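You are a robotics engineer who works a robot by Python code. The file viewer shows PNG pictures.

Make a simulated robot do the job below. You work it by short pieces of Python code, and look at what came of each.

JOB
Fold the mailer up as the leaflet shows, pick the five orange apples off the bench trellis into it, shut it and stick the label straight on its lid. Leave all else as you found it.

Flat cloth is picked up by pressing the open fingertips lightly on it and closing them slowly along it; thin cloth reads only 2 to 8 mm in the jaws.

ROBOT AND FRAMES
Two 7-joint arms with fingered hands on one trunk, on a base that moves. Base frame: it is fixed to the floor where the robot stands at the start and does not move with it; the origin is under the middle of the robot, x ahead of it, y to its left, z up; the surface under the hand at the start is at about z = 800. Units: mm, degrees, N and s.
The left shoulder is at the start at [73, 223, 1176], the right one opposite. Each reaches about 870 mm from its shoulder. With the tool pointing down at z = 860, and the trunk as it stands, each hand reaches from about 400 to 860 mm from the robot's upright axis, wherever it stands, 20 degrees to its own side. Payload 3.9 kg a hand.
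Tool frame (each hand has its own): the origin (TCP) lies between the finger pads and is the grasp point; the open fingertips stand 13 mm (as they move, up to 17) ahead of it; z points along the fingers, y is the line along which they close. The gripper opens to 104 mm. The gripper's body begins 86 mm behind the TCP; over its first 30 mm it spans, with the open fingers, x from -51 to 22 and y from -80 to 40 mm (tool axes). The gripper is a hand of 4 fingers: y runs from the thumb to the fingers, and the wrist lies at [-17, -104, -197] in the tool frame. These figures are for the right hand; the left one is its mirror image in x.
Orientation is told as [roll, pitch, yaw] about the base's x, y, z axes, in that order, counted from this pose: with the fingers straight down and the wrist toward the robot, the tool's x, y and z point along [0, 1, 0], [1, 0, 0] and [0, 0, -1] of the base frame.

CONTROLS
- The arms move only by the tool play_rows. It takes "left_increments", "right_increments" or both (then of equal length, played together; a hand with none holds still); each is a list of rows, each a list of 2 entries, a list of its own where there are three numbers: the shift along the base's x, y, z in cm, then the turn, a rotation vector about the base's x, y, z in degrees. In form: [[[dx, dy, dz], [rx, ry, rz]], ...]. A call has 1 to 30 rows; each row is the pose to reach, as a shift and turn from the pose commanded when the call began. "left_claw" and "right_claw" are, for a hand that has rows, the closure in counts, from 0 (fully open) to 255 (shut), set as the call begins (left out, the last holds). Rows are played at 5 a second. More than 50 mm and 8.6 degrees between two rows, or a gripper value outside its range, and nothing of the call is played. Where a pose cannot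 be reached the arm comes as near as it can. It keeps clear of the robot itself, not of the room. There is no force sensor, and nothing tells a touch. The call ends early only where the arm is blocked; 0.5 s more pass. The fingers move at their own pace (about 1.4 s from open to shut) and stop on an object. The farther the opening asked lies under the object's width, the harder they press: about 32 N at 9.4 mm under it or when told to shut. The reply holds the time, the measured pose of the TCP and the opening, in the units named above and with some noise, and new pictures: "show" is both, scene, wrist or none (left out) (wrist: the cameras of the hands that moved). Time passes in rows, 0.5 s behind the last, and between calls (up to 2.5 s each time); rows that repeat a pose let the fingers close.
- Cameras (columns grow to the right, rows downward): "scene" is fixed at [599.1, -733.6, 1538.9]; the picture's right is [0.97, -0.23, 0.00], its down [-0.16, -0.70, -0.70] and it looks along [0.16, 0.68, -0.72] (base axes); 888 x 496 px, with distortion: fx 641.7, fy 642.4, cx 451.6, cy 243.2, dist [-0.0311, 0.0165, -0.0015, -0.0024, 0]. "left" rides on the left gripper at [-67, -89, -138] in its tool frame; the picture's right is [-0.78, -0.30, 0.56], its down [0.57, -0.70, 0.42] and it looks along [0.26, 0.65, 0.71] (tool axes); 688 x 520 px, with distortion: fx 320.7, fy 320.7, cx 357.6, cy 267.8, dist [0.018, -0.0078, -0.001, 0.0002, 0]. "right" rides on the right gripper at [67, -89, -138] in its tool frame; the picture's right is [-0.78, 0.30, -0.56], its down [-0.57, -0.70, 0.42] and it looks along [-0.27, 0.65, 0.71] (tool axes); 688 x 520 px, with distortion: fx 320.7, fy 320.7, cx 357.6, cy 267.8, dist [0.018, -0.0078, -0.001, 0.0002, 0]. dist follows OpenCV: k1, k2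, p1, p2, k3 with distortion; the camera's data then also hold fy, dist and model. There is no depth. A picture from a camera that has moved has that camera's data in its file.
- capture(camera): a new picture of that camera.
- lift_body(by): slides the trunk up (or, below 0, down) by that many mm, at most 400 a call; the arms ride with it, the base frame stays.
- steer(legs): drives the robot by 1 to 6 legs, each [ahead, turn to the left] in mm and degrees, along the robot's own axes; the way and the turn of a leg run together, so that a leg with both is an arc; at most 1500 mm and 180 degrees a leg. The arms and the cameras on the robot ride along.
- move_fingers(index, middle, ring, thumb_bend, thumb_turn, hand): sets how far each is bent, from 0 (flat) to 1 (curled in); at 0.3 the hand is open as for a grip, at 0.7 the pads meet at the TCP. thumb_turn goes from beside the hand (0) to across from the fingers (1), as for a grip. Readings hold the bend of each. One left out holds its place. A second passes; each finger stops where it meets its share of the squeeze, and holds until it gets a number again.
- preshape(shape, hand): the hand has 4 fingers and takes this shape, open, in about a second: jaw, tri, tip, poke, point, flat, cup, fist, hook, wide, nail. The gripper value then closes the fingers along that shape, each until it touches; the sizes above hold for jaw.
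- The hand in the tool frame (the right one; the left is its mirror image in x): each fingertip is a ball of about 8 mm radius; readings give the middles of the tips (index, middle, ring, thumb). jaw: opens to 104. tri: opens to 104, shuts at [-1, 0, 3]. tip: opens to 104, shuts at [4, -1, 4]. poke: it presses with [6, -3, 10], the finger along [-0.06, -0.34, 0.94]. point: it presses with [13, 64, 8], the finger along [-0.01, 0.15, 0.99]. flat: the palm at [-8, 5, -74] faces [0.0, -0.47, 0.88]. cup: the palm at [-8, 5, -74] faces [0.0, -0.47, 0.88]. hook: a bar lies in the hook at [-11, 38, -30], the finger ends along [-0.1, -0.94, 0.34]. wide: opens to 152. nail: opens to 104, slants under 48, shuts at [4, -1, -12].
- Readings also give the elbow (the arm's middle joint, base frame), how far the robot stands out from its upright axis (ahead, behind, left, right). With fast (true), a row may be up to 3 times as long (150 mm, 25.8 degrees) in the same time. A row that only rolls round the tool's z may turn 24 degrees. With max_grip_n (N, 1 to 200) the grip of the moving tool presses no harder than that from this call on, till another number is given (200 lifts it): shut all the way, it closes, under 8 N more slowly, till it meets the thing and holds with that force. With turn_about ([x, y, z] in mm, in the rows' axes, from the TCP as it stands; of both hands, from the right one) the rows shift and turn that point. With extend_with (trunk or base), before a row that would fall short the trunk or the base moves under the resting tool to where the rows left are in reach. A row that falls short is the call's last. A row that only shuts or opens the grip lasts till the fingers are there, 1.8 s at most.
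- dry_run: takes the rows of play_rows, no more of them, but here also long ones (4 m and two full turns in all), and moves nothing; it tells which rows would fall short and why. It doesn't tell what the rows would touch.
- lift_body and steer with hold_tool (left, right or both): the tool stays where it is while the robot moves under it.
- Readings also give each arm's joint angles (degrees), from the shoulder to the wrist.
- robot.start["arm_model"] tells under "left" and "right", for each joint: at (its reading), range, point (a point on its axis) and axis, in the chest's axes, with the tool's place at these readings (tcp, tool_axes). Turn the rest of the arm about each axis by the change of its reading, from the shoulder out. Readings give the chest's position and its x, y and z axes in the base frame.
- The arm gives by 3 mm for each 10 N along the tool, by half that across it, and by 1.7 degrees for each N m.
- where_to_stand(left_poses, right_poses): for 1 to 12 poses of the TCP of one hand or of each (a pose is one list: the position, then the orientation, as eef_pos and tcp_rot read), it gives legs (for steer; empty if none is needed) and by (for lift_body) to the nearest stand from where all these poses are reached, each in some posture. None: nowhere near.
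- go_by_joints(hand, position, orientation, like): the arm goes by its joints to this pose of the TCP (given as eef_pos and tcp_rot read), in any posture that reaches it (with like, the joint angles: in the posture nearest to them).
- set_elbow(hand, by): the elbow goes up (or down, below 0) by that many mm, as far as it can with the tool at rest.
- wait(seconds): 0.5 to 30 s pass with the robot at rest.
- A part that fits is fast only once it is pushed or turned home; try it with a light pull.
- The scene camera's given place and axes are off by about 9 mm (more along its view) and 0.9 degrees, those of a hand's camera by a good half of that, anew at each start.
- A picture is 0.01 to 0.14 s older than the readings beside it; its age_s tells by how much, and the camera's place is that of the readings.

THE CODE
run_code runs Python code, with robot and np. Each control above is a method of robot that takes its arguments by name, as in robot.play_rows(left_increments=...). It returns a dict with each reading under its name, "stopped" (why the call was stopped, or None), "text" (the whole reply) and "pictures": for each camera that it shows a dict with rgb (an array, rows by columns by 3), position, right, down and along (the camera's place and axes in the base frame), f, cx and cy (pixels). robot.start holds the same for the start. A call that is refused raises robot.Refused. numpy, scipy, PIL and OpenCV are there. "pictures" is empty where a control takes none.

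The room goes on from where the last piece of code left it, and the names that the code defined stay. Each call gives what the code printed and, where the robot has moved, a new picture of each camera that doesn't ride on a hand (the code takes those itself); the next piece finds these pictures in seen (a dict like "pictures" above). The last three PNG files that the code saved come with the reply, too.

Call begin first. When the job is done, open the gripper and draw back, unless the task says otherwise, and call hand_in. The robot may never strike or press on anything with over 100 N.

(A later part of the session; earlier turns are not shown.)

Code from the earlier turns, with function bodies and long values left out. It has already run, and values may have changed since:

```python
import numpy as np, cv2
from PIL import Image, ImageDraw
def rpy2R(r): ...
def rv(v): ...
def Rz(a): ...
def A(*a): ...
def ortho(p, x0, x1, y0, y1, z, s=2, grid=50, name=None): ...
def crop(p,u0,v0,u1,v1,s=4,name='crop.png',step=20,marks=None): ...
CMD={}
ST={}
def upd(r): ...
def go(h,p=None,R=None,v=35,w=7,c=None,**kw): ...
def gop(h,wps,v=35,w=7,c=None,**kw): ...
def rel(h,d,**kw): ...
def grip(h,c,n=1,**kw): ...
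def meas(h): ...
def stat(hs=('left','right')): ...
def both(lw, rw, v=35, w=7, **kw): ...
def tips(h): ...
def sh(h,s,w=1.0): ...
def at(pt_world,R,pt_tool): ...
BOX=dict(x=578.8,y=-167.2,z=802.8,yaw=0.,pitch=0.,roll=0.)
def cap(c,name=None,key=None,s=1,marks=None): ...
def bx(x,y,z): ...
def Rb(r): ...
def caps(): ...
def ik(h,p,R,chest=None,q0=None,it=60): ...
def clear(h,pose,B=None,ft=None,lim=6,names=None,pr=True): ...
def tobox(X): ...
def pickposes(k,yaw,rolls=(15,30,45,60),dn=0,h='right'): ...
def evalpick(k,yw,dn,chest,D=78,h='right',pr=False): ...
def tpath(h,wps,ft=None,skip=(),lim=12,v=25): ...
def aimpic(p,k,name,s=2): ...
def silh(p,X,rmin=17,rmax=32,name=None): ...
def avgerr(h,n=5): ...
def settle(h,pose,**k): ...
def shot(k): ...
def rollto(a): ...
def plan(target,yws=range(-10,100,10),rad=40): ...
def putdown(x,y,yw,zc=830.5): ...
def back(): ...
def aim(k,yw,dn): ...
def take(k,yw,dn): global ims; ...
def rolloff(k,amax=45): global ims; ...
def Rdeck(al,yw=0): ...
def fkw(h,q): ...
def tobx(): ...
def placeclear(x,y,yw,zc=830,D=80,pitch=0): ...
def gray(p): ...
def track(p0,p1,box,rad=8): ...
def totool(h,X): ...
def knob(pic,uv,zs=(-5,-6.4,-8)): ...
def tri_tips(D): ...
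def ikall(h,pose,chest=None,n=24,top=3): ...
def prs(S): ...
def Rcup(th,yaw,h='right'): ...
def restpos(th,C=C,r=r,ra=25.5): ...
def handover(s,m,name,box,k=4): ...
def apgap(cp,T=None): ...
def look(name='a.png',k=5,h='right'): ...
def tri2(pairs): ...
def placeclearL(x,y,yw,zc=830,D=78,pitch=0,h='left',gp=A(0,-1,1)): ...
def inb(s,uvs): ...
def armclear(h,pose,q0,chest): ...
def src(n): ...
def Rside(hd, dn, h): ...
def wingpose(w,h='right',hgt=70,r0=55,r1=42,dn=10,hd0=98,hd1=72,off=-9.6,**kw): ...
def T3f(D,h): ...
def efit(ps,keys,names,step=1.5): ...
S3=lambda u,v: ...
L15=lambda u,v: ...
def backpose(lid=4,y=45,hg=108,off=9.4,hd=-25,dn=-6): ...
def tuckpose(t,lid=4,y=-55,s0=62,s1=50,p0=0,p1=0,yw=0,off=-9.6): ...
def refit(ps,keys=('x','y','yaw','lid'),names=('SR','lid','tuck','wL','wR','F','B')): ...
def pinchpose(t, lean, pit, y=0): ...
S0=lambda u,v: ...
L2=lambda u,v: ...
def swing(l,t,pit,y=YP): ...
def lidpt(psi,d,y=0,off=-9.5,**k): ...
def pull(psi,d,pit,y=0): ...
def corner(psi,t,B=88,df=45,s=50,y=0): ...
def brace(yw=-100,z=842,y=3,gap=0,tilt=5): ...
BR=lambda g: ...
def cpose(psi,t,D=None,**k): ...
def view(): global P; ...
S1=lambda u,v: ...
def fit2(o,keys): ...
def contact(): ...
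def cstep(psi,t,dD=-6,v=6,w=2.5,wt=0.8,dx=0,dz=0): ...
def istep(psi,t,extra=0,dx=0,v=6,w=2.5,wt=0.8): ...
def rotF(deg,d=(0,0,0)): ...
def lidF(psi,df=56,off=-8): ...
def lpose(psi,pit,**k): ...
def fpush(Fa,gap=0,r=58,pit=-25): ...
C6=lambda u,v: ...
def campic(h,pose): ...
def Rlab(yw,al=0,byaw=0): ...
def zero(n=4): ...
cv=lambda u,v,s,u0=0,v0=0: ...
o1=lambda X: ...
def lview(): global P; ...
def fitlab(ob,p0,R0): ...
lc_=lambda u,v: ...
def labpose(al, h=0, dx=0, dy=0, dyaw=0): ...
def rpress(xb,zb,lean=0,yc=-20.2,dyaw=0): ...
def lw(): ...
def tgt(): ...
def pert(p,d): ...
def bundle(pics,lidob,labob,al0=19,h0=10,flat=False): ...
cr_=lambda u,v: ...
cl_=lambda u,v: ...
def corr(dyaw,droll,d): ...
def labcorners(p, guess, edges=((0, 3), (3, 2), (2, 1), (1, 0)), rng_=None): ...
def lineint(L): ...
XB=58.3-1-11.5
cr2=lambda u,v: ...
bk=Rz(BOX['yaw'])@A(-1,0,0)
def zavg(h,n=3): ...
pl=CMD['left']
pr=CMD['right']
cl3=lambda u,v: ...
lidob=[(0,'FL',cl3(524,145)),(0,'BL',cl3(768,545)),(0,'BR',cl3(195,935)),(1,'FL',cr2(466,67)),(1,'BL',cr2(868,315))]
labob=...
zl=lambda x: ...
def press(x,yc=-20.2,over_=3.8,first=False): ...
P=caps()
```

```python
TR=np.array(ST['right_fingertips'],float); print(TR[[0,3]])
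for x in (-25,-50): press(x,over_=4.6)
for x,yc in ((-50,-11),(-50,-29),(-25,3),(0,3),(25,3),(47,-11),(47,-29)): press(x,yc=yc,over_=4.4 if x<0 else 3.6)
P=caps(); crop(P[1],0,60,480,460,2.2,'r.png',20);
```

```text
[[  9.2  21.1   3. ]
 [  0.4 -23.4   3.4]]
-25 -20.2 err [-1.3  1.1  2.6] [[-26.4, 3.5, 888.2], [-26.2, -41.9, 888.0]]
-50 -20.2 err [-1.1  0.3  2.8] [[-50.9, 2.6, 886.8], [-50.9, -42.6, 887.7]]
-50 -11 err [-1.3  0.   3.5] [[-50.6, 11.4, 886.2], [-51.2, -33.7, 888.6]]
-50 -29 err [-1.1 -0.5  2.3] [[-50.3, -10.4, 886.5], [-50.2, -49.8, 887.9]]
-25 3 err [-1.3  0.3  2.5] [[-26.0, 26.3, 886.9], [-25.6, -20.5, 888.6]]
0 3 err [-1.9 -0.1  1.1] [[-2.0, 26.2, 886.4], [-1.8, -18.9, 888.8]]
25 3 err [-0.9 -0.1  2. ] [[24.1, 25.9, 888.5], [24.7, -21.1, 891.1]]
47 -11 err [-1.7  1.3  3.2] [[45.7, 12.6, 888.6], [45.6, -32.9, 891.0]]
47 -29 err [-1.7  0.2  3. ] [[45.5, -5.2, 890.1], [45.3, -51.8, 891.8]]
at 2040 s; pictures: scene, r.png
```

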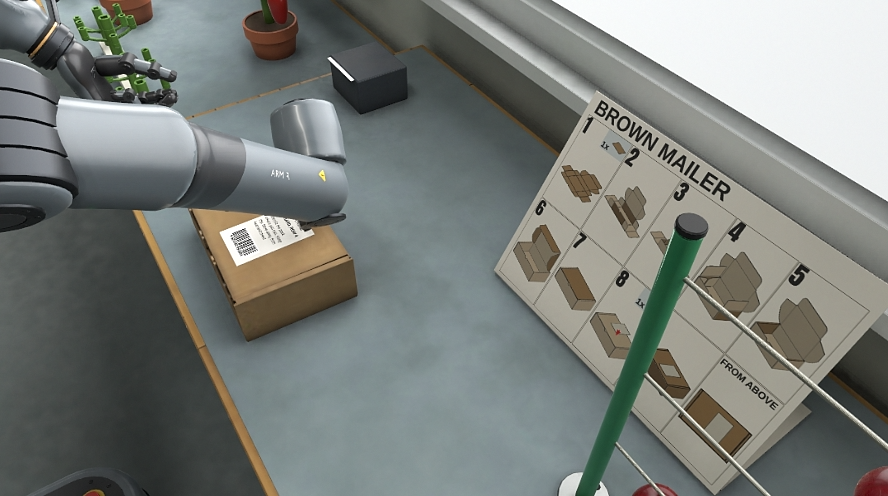

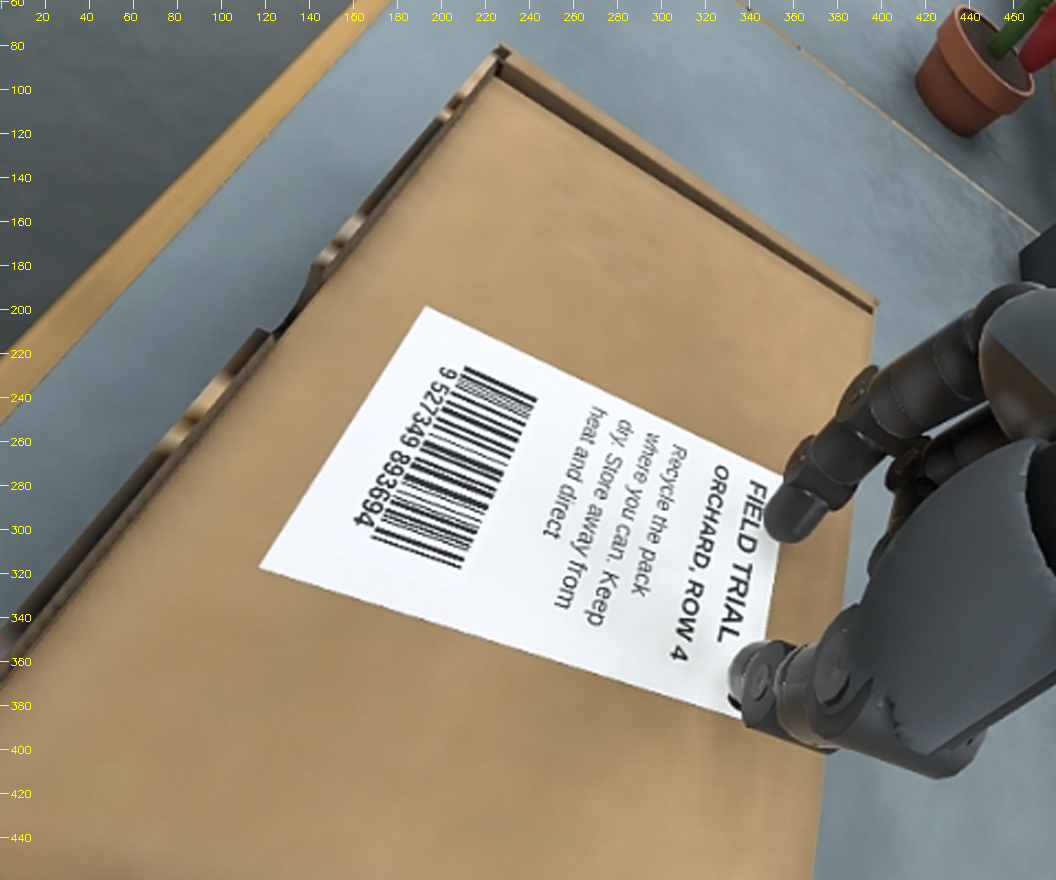

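```python
TR=np.array(ST['right_fingertips'],float); print(TR[[0,3]])
def ipose(x,y,z):
    R=rpress(0,900)[1]; R=rv(Rz(BOX['yaw'])@A(-1,0,0)*14)@R
    return at(bx(x,y,z),R,TR[0])
a=ipose(0,-22,zl(0)+18); print(np.round([tobox(a[0]+a[1]@t) for t in TR[[0,3]]],1))
gop('right',[rpress(20,zl(20)+25),a,ipose(0,-22,zl(0)+10)],v=8,w=4,ok='all')
go('right',*ipose(0,-22,zl(0)+4),v=1.2,ok='all'); upd(robot.wait(seconds=1)); print(np.round([tobox(t) for t in tips('right')[[0,3]]],1))
PA=caps()
go('right',*ipose(0,-16,zl(0)+4),v=1,ok='all'); upd(robot.wait(seconds=1)); print(np.round([tobox(t) for t in tips('right')[[0,3]]],1))
PB=caps()
def dif(a,b,box,s,name):
    u0,v0,u1,v1=box; g=lambda p:cv2.resize(p['rgb'][v0:v1,u0:u1].mean(2),None,fx=s,fy=s,interpolation=cv2.INTER_CUBIC)
    A_,B_=g(a),g(b); B_=B_*A_.mean()/B_.mean(); Image.fromarray(np.clip(np.dstack([A_,B_,B_]),0,255).astype(np.uint8)).save(name)
dif(PA[1],PB[1],(100,60,480,480),2.2,'r.png'); dif(PA[2],PB[2],(180,150,380,350),5,'s.png')
```

```text
[[  9.7  20.9   3.8]
 [  0.4 -23.7   2.2]]
[[  0.  -22.  898.4]
 [  0.  -66.2 909.4]]
  R p=[ 473.78 -229.48  897.9 ] rpy=[-2.4 11.5 75.6] err=[-0.78 -0.53 -0.88] aerr=0.3 gap=31.8 j=[100, 34, -138, 76, -6, 24, 101] elb=[256, -455, 1336] t=2042.0
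  R p=[ 472.78 -228.16  895.8 ] rpy=[-2.5 11.2 75.5] err=[-1.79  0.8   3.02] aerr=0.6 gap=30.2 j=[98, 34, -135, 74, -10, 25, 104] elb=[256, -462, 1329] t=2043.4
[[ -1.1 -22.3 887.2]
 [ -1.8 -66.  898.4]]
  R p=[ 472.65 -223.54  896.7 ] rpy=[-2.4 11.3 75.5] err=[-2.19 -0.58  3.92] aerr=0.5 gap=33.4 j=[98, 34, -135, 74, -10, 25, 104] elb=[257, -456, 1327] t=2046.2
[[ -1.3 -14.8 888.5]
 [ -2.1 -60.5 899.6]]
at 2047 s; pictures: scene, r.png, s.png
```

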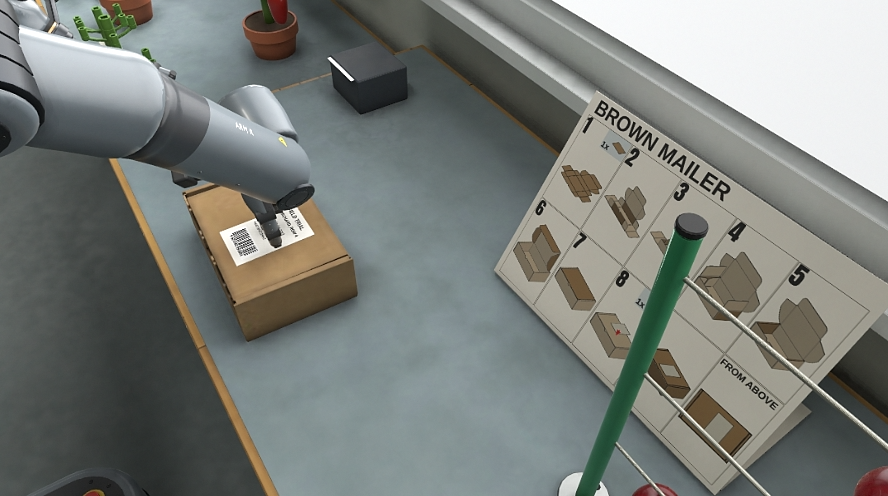

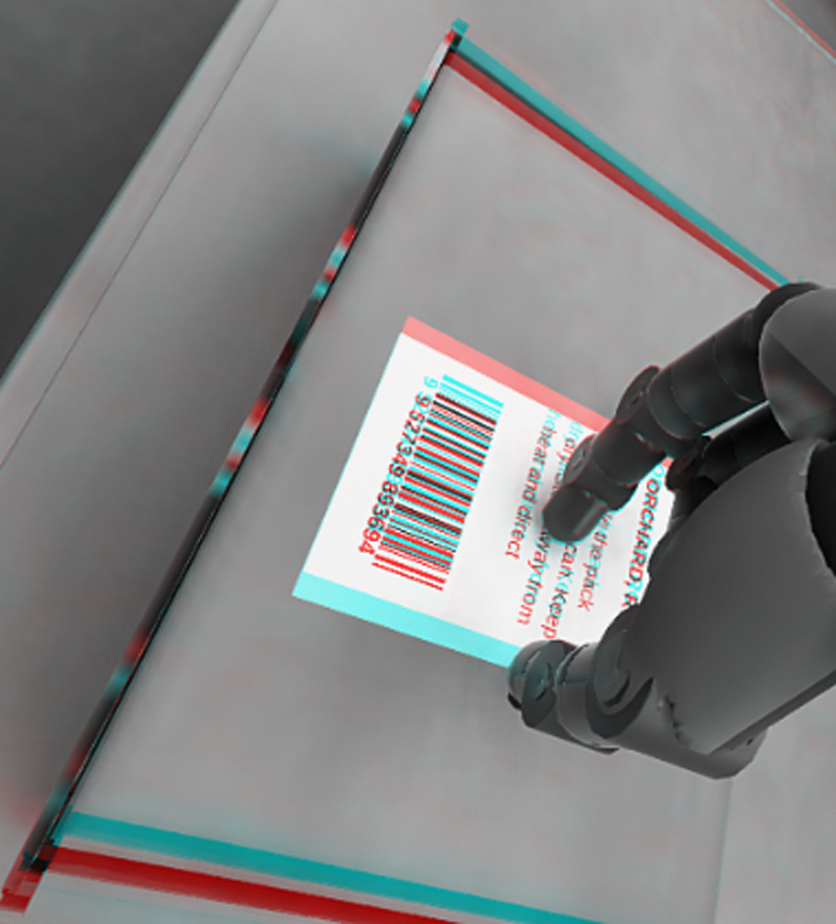

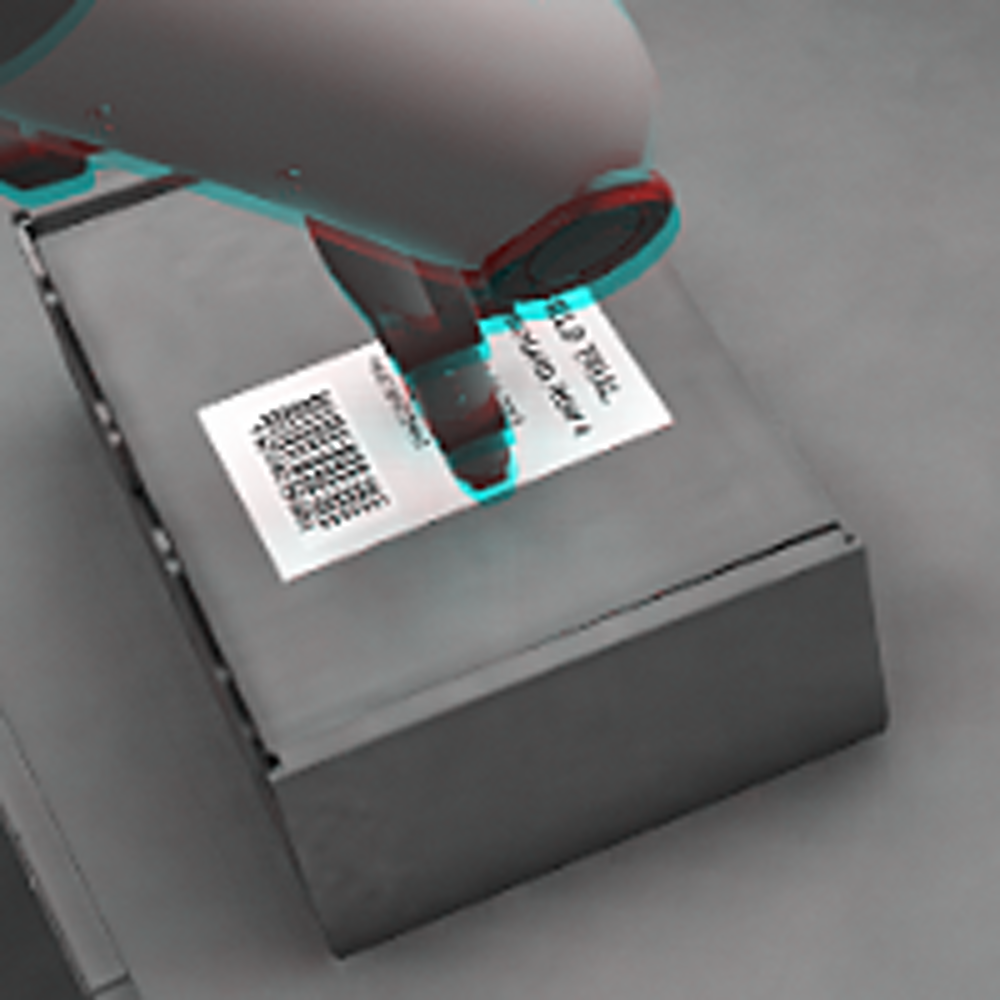

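```python
rel('right',(0,0,12),v=3,ok='all',quiet=True)
gop('right',[(A(470,-250,960),None),(A(400,-230,990),rpy2R([0,-5,15]))],v=20,w=6)
sh('right','flat')
TF=np.array(ST['right_fingertips'],float)
def flp(x,y,z,yaw=10,pit=-2): return at(bx(x,y,z),Rb([0,pit,yaw]),TF[1])
for pit in (-8,-2,4):
    a=flp(0,-20,zl(0)+8,pit=pit); print(pit,np.round([tobox(a[0]+a[1]@t) for t in TF],1).tolist(),np.round(ik('right',*a)[0])); clear('right',a,lim=12)
```

```text
R p=[ 399.   -230.57  991.3 ] rpy=[ 0.1 -4.9 15.1] err=[-1.   -0.57  1.3 ] aerr=0.2 gap=33.4 j=[114, 52, -137, 128, 20, -42, 126] elb=[210, -517, 1421] t=2051.8
flat [0.01, 0.0, 0.0, 0.33, 0.0] [[16.2, 95.5, -23.8], [-10.2, 106.1, -19.4], [-39.3, 97.2, -22.9], [42.1, 56.3, -46.8]]
-8 [[-15.5, 4.1, 891.3], [0.0, -20.0, 888.4], [-4.1, -50.3, 890.6], [-61.4, 22.3, 908.6]] [ 46.  45. -90. 114.  -2. -69.  98.]
    lid:mid3=-0
-2 [[-15.2, 4.1, 892.4], [0.0, -20.0, 888.4], [-3.8, -50.2, 891.6], [-59.0, 22.7, 914.0]] [ 52.  46. -92. 116.  10. -69.  97.]
    lid:mid3=-0
4 [[-14.7, 4.2, 893.5], [0.0, -20.0, 888.4], [-3.4, -50.2, 892.5], [-56.1, 23.2, 919.2]] [ 58.  47. -93. 118.  22. -69.  95.]
    lid:mid3=-0
at 2054 s; pictures: scene
```

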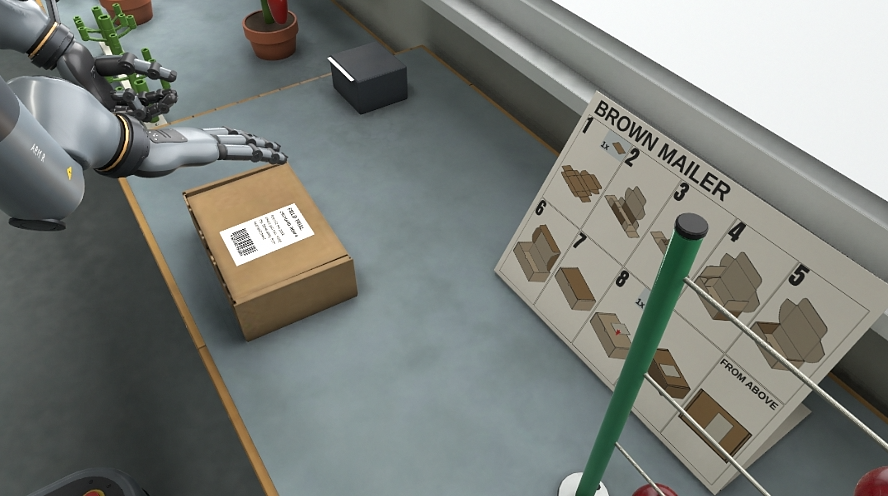

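```python
f=lambda x,y,dz: flp(x,y,zl(x)+8+dz,pit=-8)
gop('right',[f(3,-18,30),f(3,-18,4)],v=15,w=5,mg=0)
go('right',*f(3,-18,-4.5),v=1.5,ok='all'); upd(robot.wait(seconds=1.5)); print(np.round([tobox(t) for t in tips('right')],1).tolist())
PA=caps()
go('right',*f(3,-12,-4.5),v=1,ok='all'); upd(robot.wait(seconds=1)); print(np.round([tobox(t) for t in tips('right')],1).tolist())
PB=caps()
dif(PA[1],PB[1],(100,0,520,420),2.2,'r.png'); dif(PA[2],PB[2],(180,150,380,350),5,'s.png')
```

```text
R p=[ 370.23 -207.01  859.3 ] rpy=[ 0.2 -7.9  7.5] err=[-0.43 -0.22  0.83] aerr=0.3 gap=96.0 j=[85, 39, -127, 116, 8, -62, 133] elb=[249, -500, 1274] t=2056.2
  R p=[ 368.49 -207.97  850.8 ] rpy=[ 0.2 -8.1  7.5] err=[-2.16 -1.19  0.83] aerr=0.3 gap=96.0 j=[83, 39, -127, 114, 7, -62, 132] elb=[246, -502, 1265] t=2058.5
[[-15.0, 5.1, 888.2], [0.6, -19.0, 885.3], [-3.0, -49.4, 888.0], [-60.8, 22.4, 905.9]]
  R p=[ 368.98 -201.66  850.7 ] rpy=[-0.2 -8.5  7.2] err=[-1.94 -0.87  0.73] aerr=0.6 gap=96.0 j=[83, 38, -126, 114, 8, -64, 132] elb=[247, -494, 1264] t=2061.7
[[-14.5, 11.3, 888.4], [1.2, -13.3, 884.4], [-2.7, -43.2, 888.6], [-60.2, 29.0, 905.8]]
at 2063 s; pictures: scene, r.png, s.png
```

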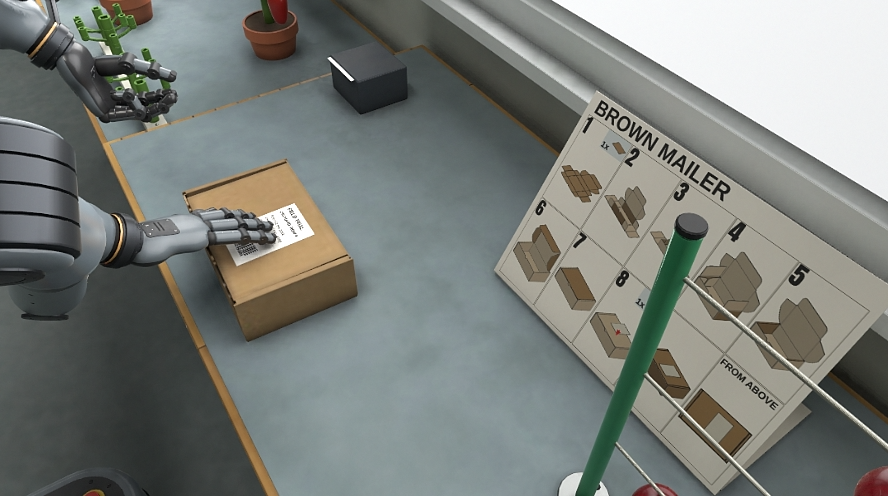

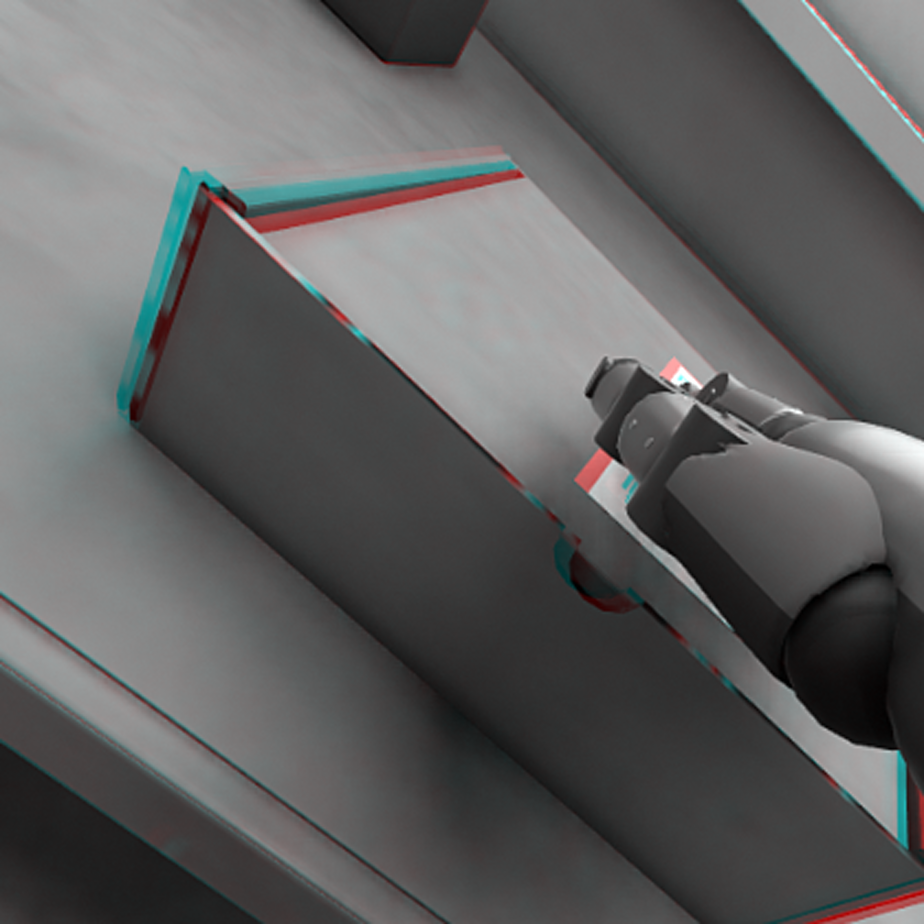

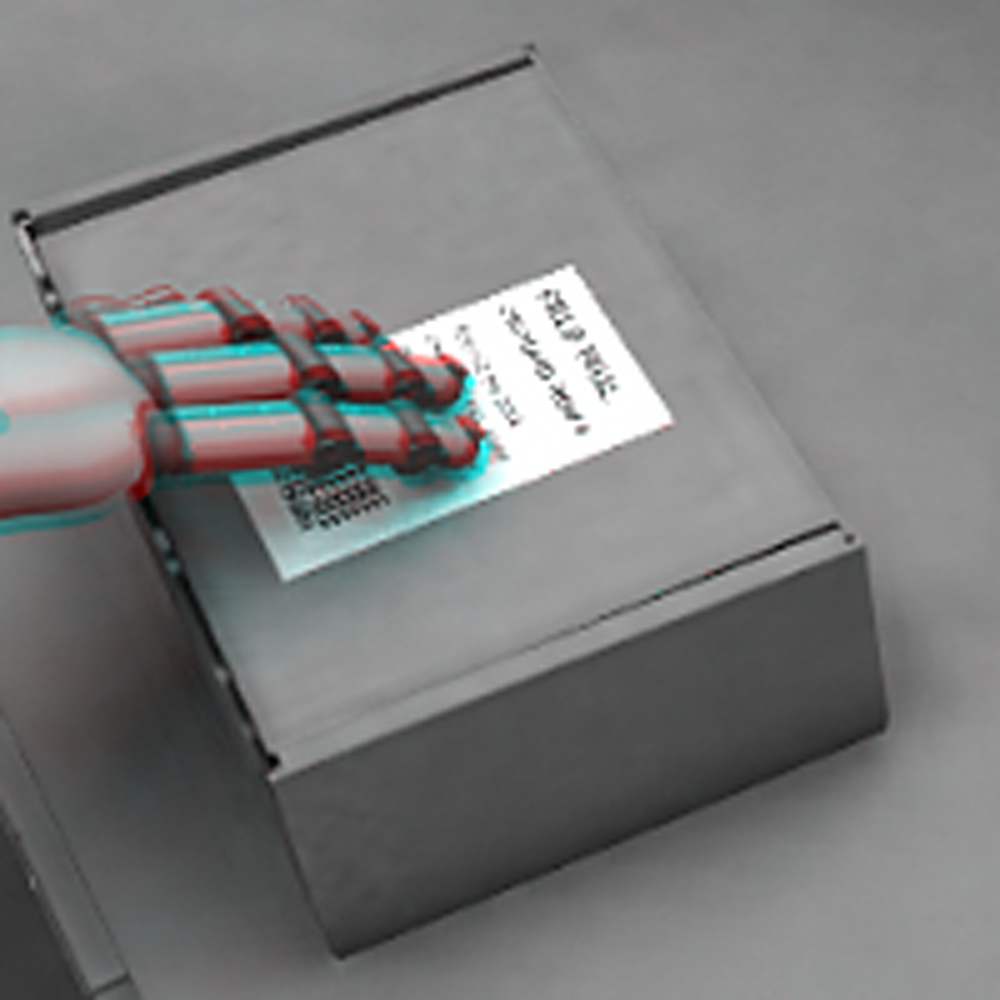

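```python
go('right',*f(3,-12,-8.5),v=1.2,ok='all'); upd(robot.wait(seconds=2)); print(np.round([tobox(t) for t in tips('right')],1).tolist(),ST['right_fingertips'])
PA=caps()
go('right',*f(3,-19,-8.5),v=1,ok='all'); upd(robot.wait(seconds=1)); print(np.round([tobox(t) for t in tips('right')],1).tolist())
PB=caps()
dif(PA[2],PB[2],(180,150,380,350),5,'s.png')
```

```text
R p=[ 369.31 -201.35  847.3 ] rpy=[-0.3 -8.8  7.4] err=[-1.62 -0.56  1.33] aerr=0.9 gap=96.0 j=[82, 37, -126, 113, 7, -64, 132] elb=[251, -495, 1256] t=2063.9
[[-14.7, 11.4, 886.4], [1.3, -12.7, 883.7], [-2.9, -43.0, 886.6], [-60.6, 29.1, 903.4]] [[16.2, 95.5, -23.8], [-10.3, 106.5, -19.2], [-39.5, 97.7, -23.5], [41.4, 56.5, -47.3]]
  R p=[ 369.77 -205.35  849.8 ] rpy=[-0.3 -9.1  8.3] err=[-0.84  2.43  3.83] aerr=1.4 gap=96.0 j=[82, 38, -126, 114, 6, -63, 132] elb=[248, -497, 1259] t=2067.7
[[-15.4, 7.1, 888.3], [0.5, -17.9, 884.4], [-2.8, -47.2, 888.7], [-61.6, 24.1, 905.1]]
at 2069 s; pictures: scene, s.png
```

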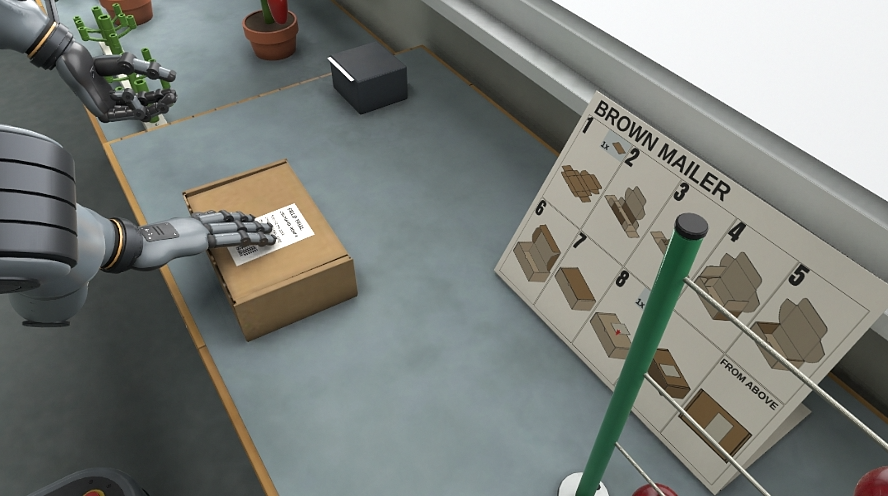

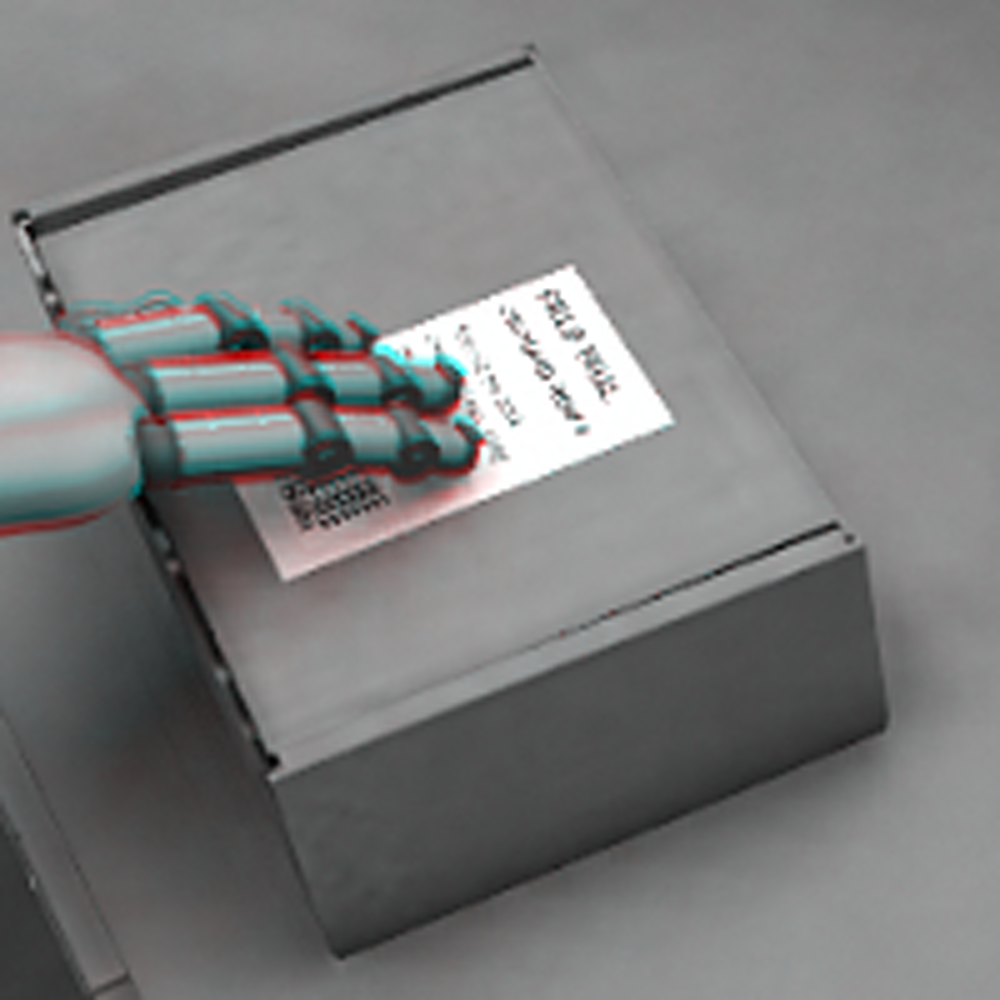

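```python
rel('right',(0,0,18),v=3,ok='all',quiet=True); rel('right',(0,0,70),v=15,ok='all',quiet=True)
sh('right','jaw'); grip('right',0,n=2,max_grip_n=200)
grip('left',0,n=3,max_grip_n=200)
go('right',A(520,-330,1010),rpy2R([0,8,50]),v=25,w=6)
upd(robot.wait(seconds=3))
P=caps(); crop(P[1],0,0,688,520,1.5,'r.png',50)
ortho(P[1],370,575,-335,-35,880.4,3.4,0,'o.png');
```

```text
jaw [0.31, 0.3, 0.3, 0.34, 0.97] [[12.3, 58.6, 1.5], [-11.0, 61.0, 4.6], [-35.0, 59.4, -0.2], [-1.1, -59.7, 0.8]]
  R p=[ 370.17 -207.74  933.7 ] rpy=[-0.1 -8.   7.5] err=[-0.43  0.05 -0.27] aerr=0.1 gap=101.2 j=[92, 47, -123, 126, 15, -64, 126] elb=[240, -521, 1323] t=2074.3
  L p=[430.27  18.77 999.4 ] rpy=[  20.2   75.1 -179.9] err=[ 0.27 -1.23 -0.6 ] aerr=0.1 gap=96.0 j=[75, 90, -112, 133, 17, -29, -94] elb=[80, 300, 1332] t=2079.9
  R p=[ 519.12 -331.23 1011.1 ] rpy=[-0.3  8.  49.8] err=[-0.88 -1.23  1.1 ] aerr=0.3 gap=101.2 j=[103, 57, -115, 94, 115, -31, -7] elb=[207, -551, 1381] t=2082.7
at 2086 s; pictures: scene, r.png, o.png
```

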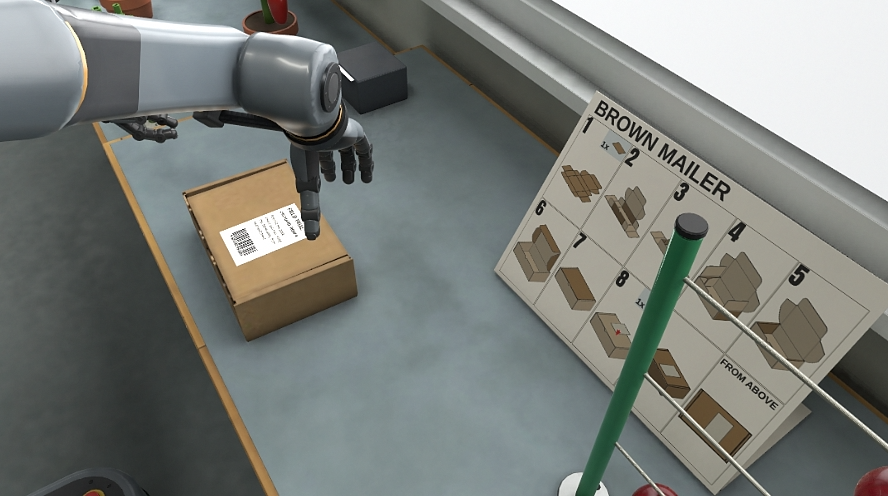

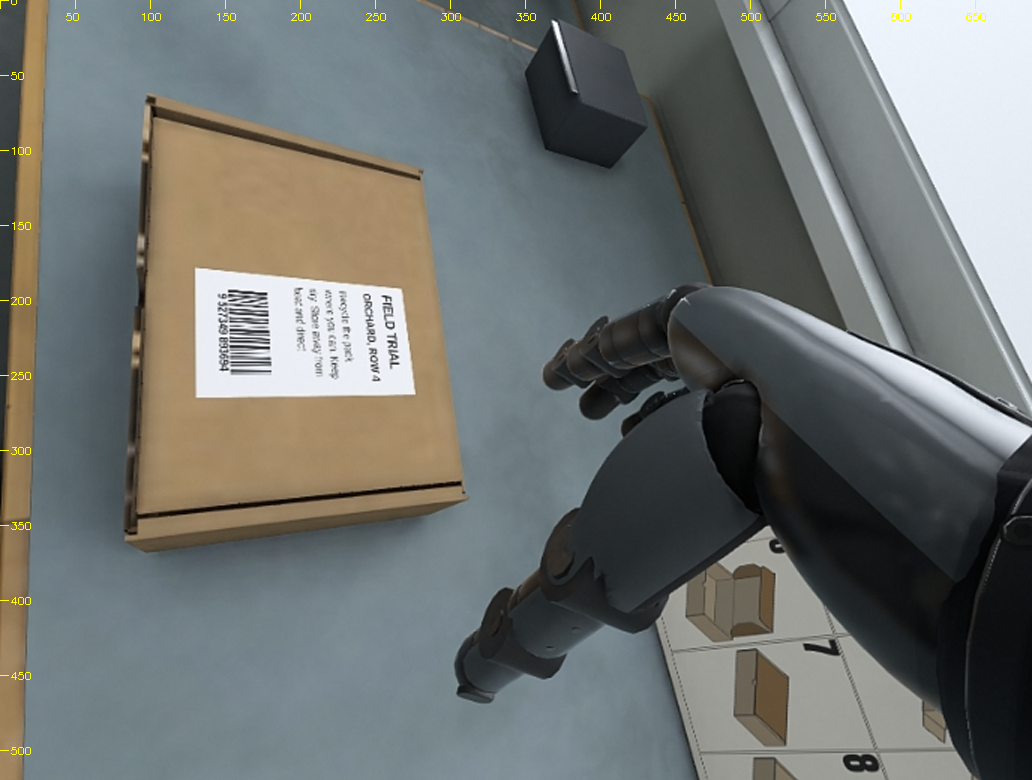

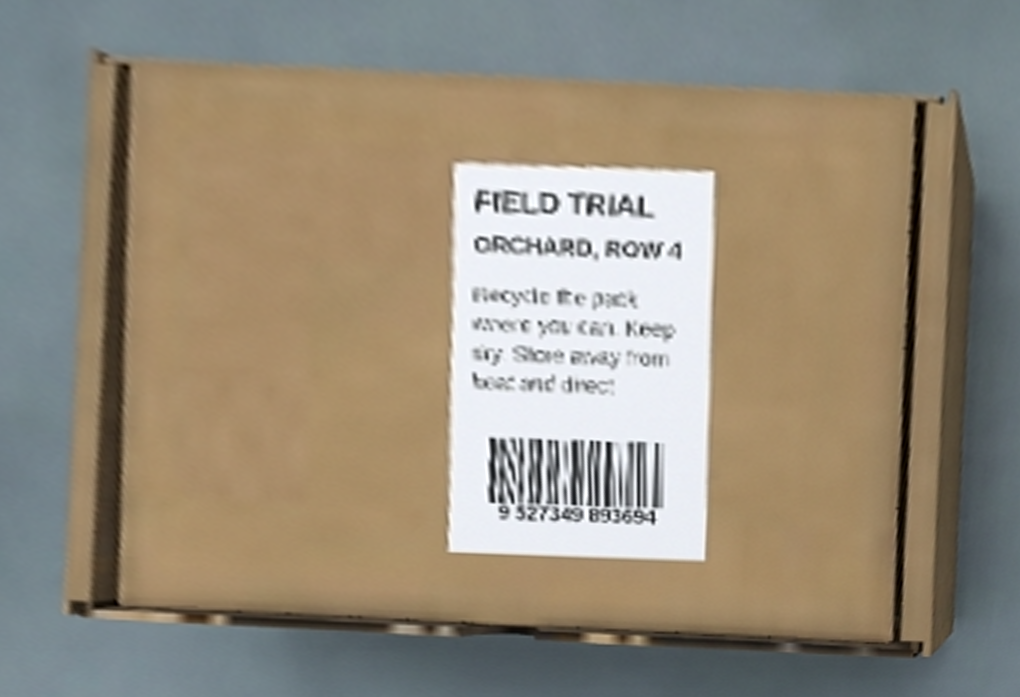

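```python
gop('right',[(A(480,-420,1060),rpy2R([0,-10,10])),(A(380,-560,1060),rpy2R([0,-25,-55]))],v=30,w=7)
P=caps(); crop(P[1],0,0,688,520,1.5,'r.png',50)
s0_=robot.start['pictures']['scene']['rgb']
Image.fromarray(np.vstack([s0_,P[2]['rgb']])).save('s.png')
```

```text
R p=[ 380.61 -560.05 1060.6 ] rpy=[ -0.1 -24.9 -55.1] err=[ 0.61 -0.05  0.6 ] aerr=0.2 gap=101.2 j=[88, 93, -118, 140, 24, -96, 134] elb=[72, -670, 1354] t=2092.0
at 2092 s; pictures: scene, r.png, s.png
```

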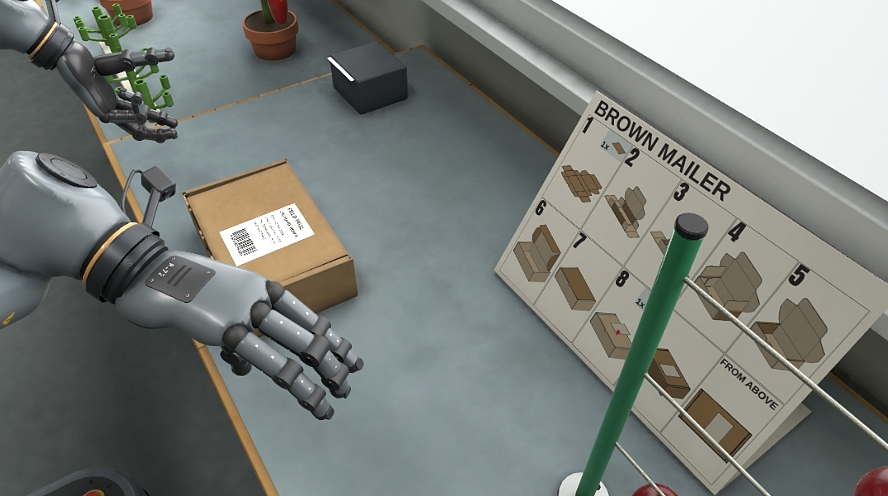

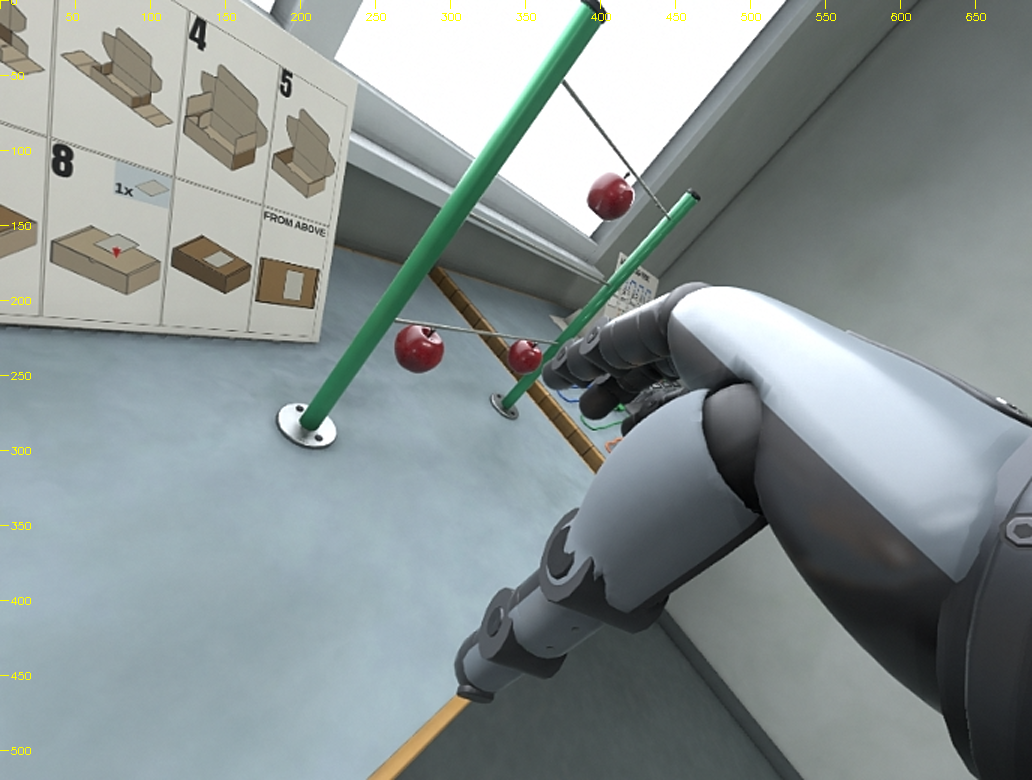

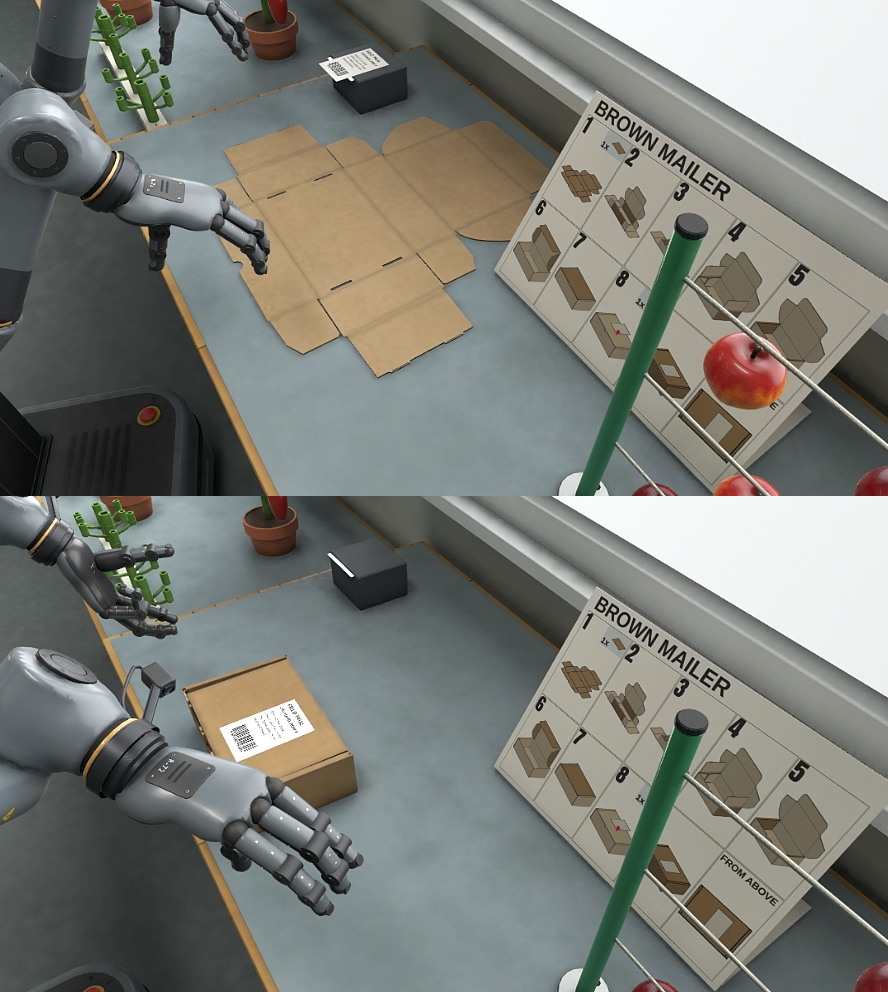

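```python
go('right',A(370,-540,1080),rpy2R([0,-25,-15]),v=25,w=7)
go('left',A(440,70,1040),Rlab(-15,15),v=20)
sA=cap('scene'); upd(robot.wait(seconds=20)); sB=cap('scene')
dif(sA,sB,(170,140,380,350),4.5,'s.png'); stat(['left','right'])
```

```text
R p=[ 368.25 -539.91 1079.2 ] rpy=[  0.1 -25.1 -15.1] err=[-1.75  0.09 -0.8 ] aerr=0.1 gap=101.2 j=[108, 123, -147, 143, -10, -48, 106] elb=[-80, -681, 1342] t=2096.1
  L p=[ 438.9    69.69 1040.3 ] rpy=[ 14.4  74.9 179.6] err=[-1.1  -0.31  0.3 ] aerr=0.3 gap=96.0 j=[83, 98, -114, 136, 32, -30, -104] elb=[47, 305, 1356] t=2097.4
  L p=[ 439.15   69.49 1040.1 ] rpy=[ 14.3  74.9 179.5] err=[-0.85 -0.51  0.1 ] aerr=0.3 gap=96.0 j=[83, 98, -114, 136, 32, -30, -104] elb=[47, 305, 1356] t=2117.6
  R p=[ 368.15 -540.19 1079.3 ] rpy=[  0.1 -25.  -15.1] err=[-1.85 -0.19 -0.7 ] aerr=0.1 gap=101.2 j=[108, 123, -147, 143, -10, -48, 106] elb=[-82, -686, 1345] t=2117.6
at 2118 s; pictures: scene, s.png
```

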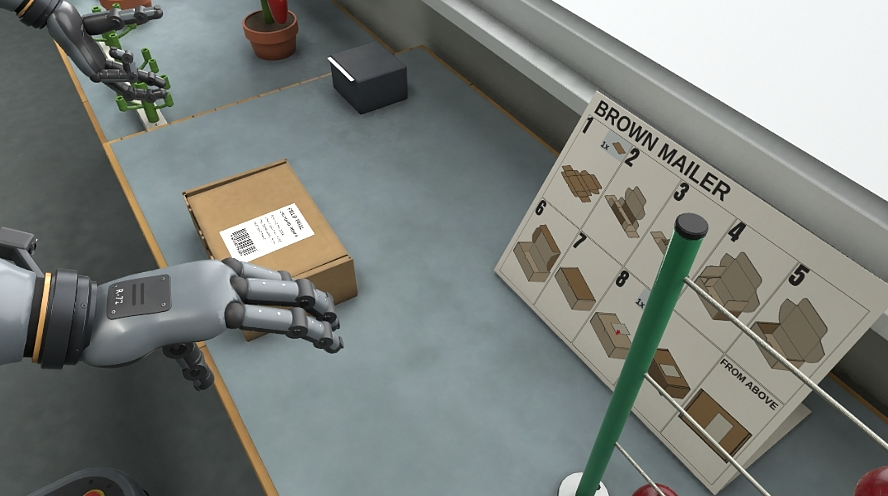

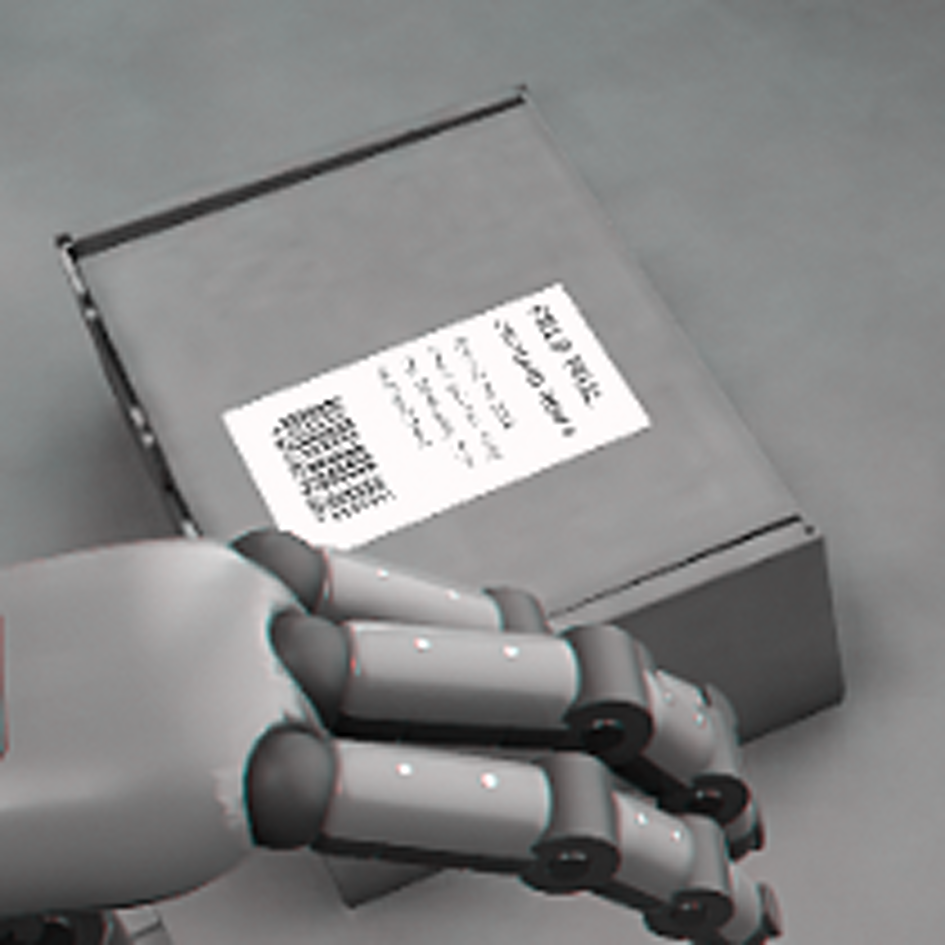

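Request:
hand_in()

```text
Handed in.
```

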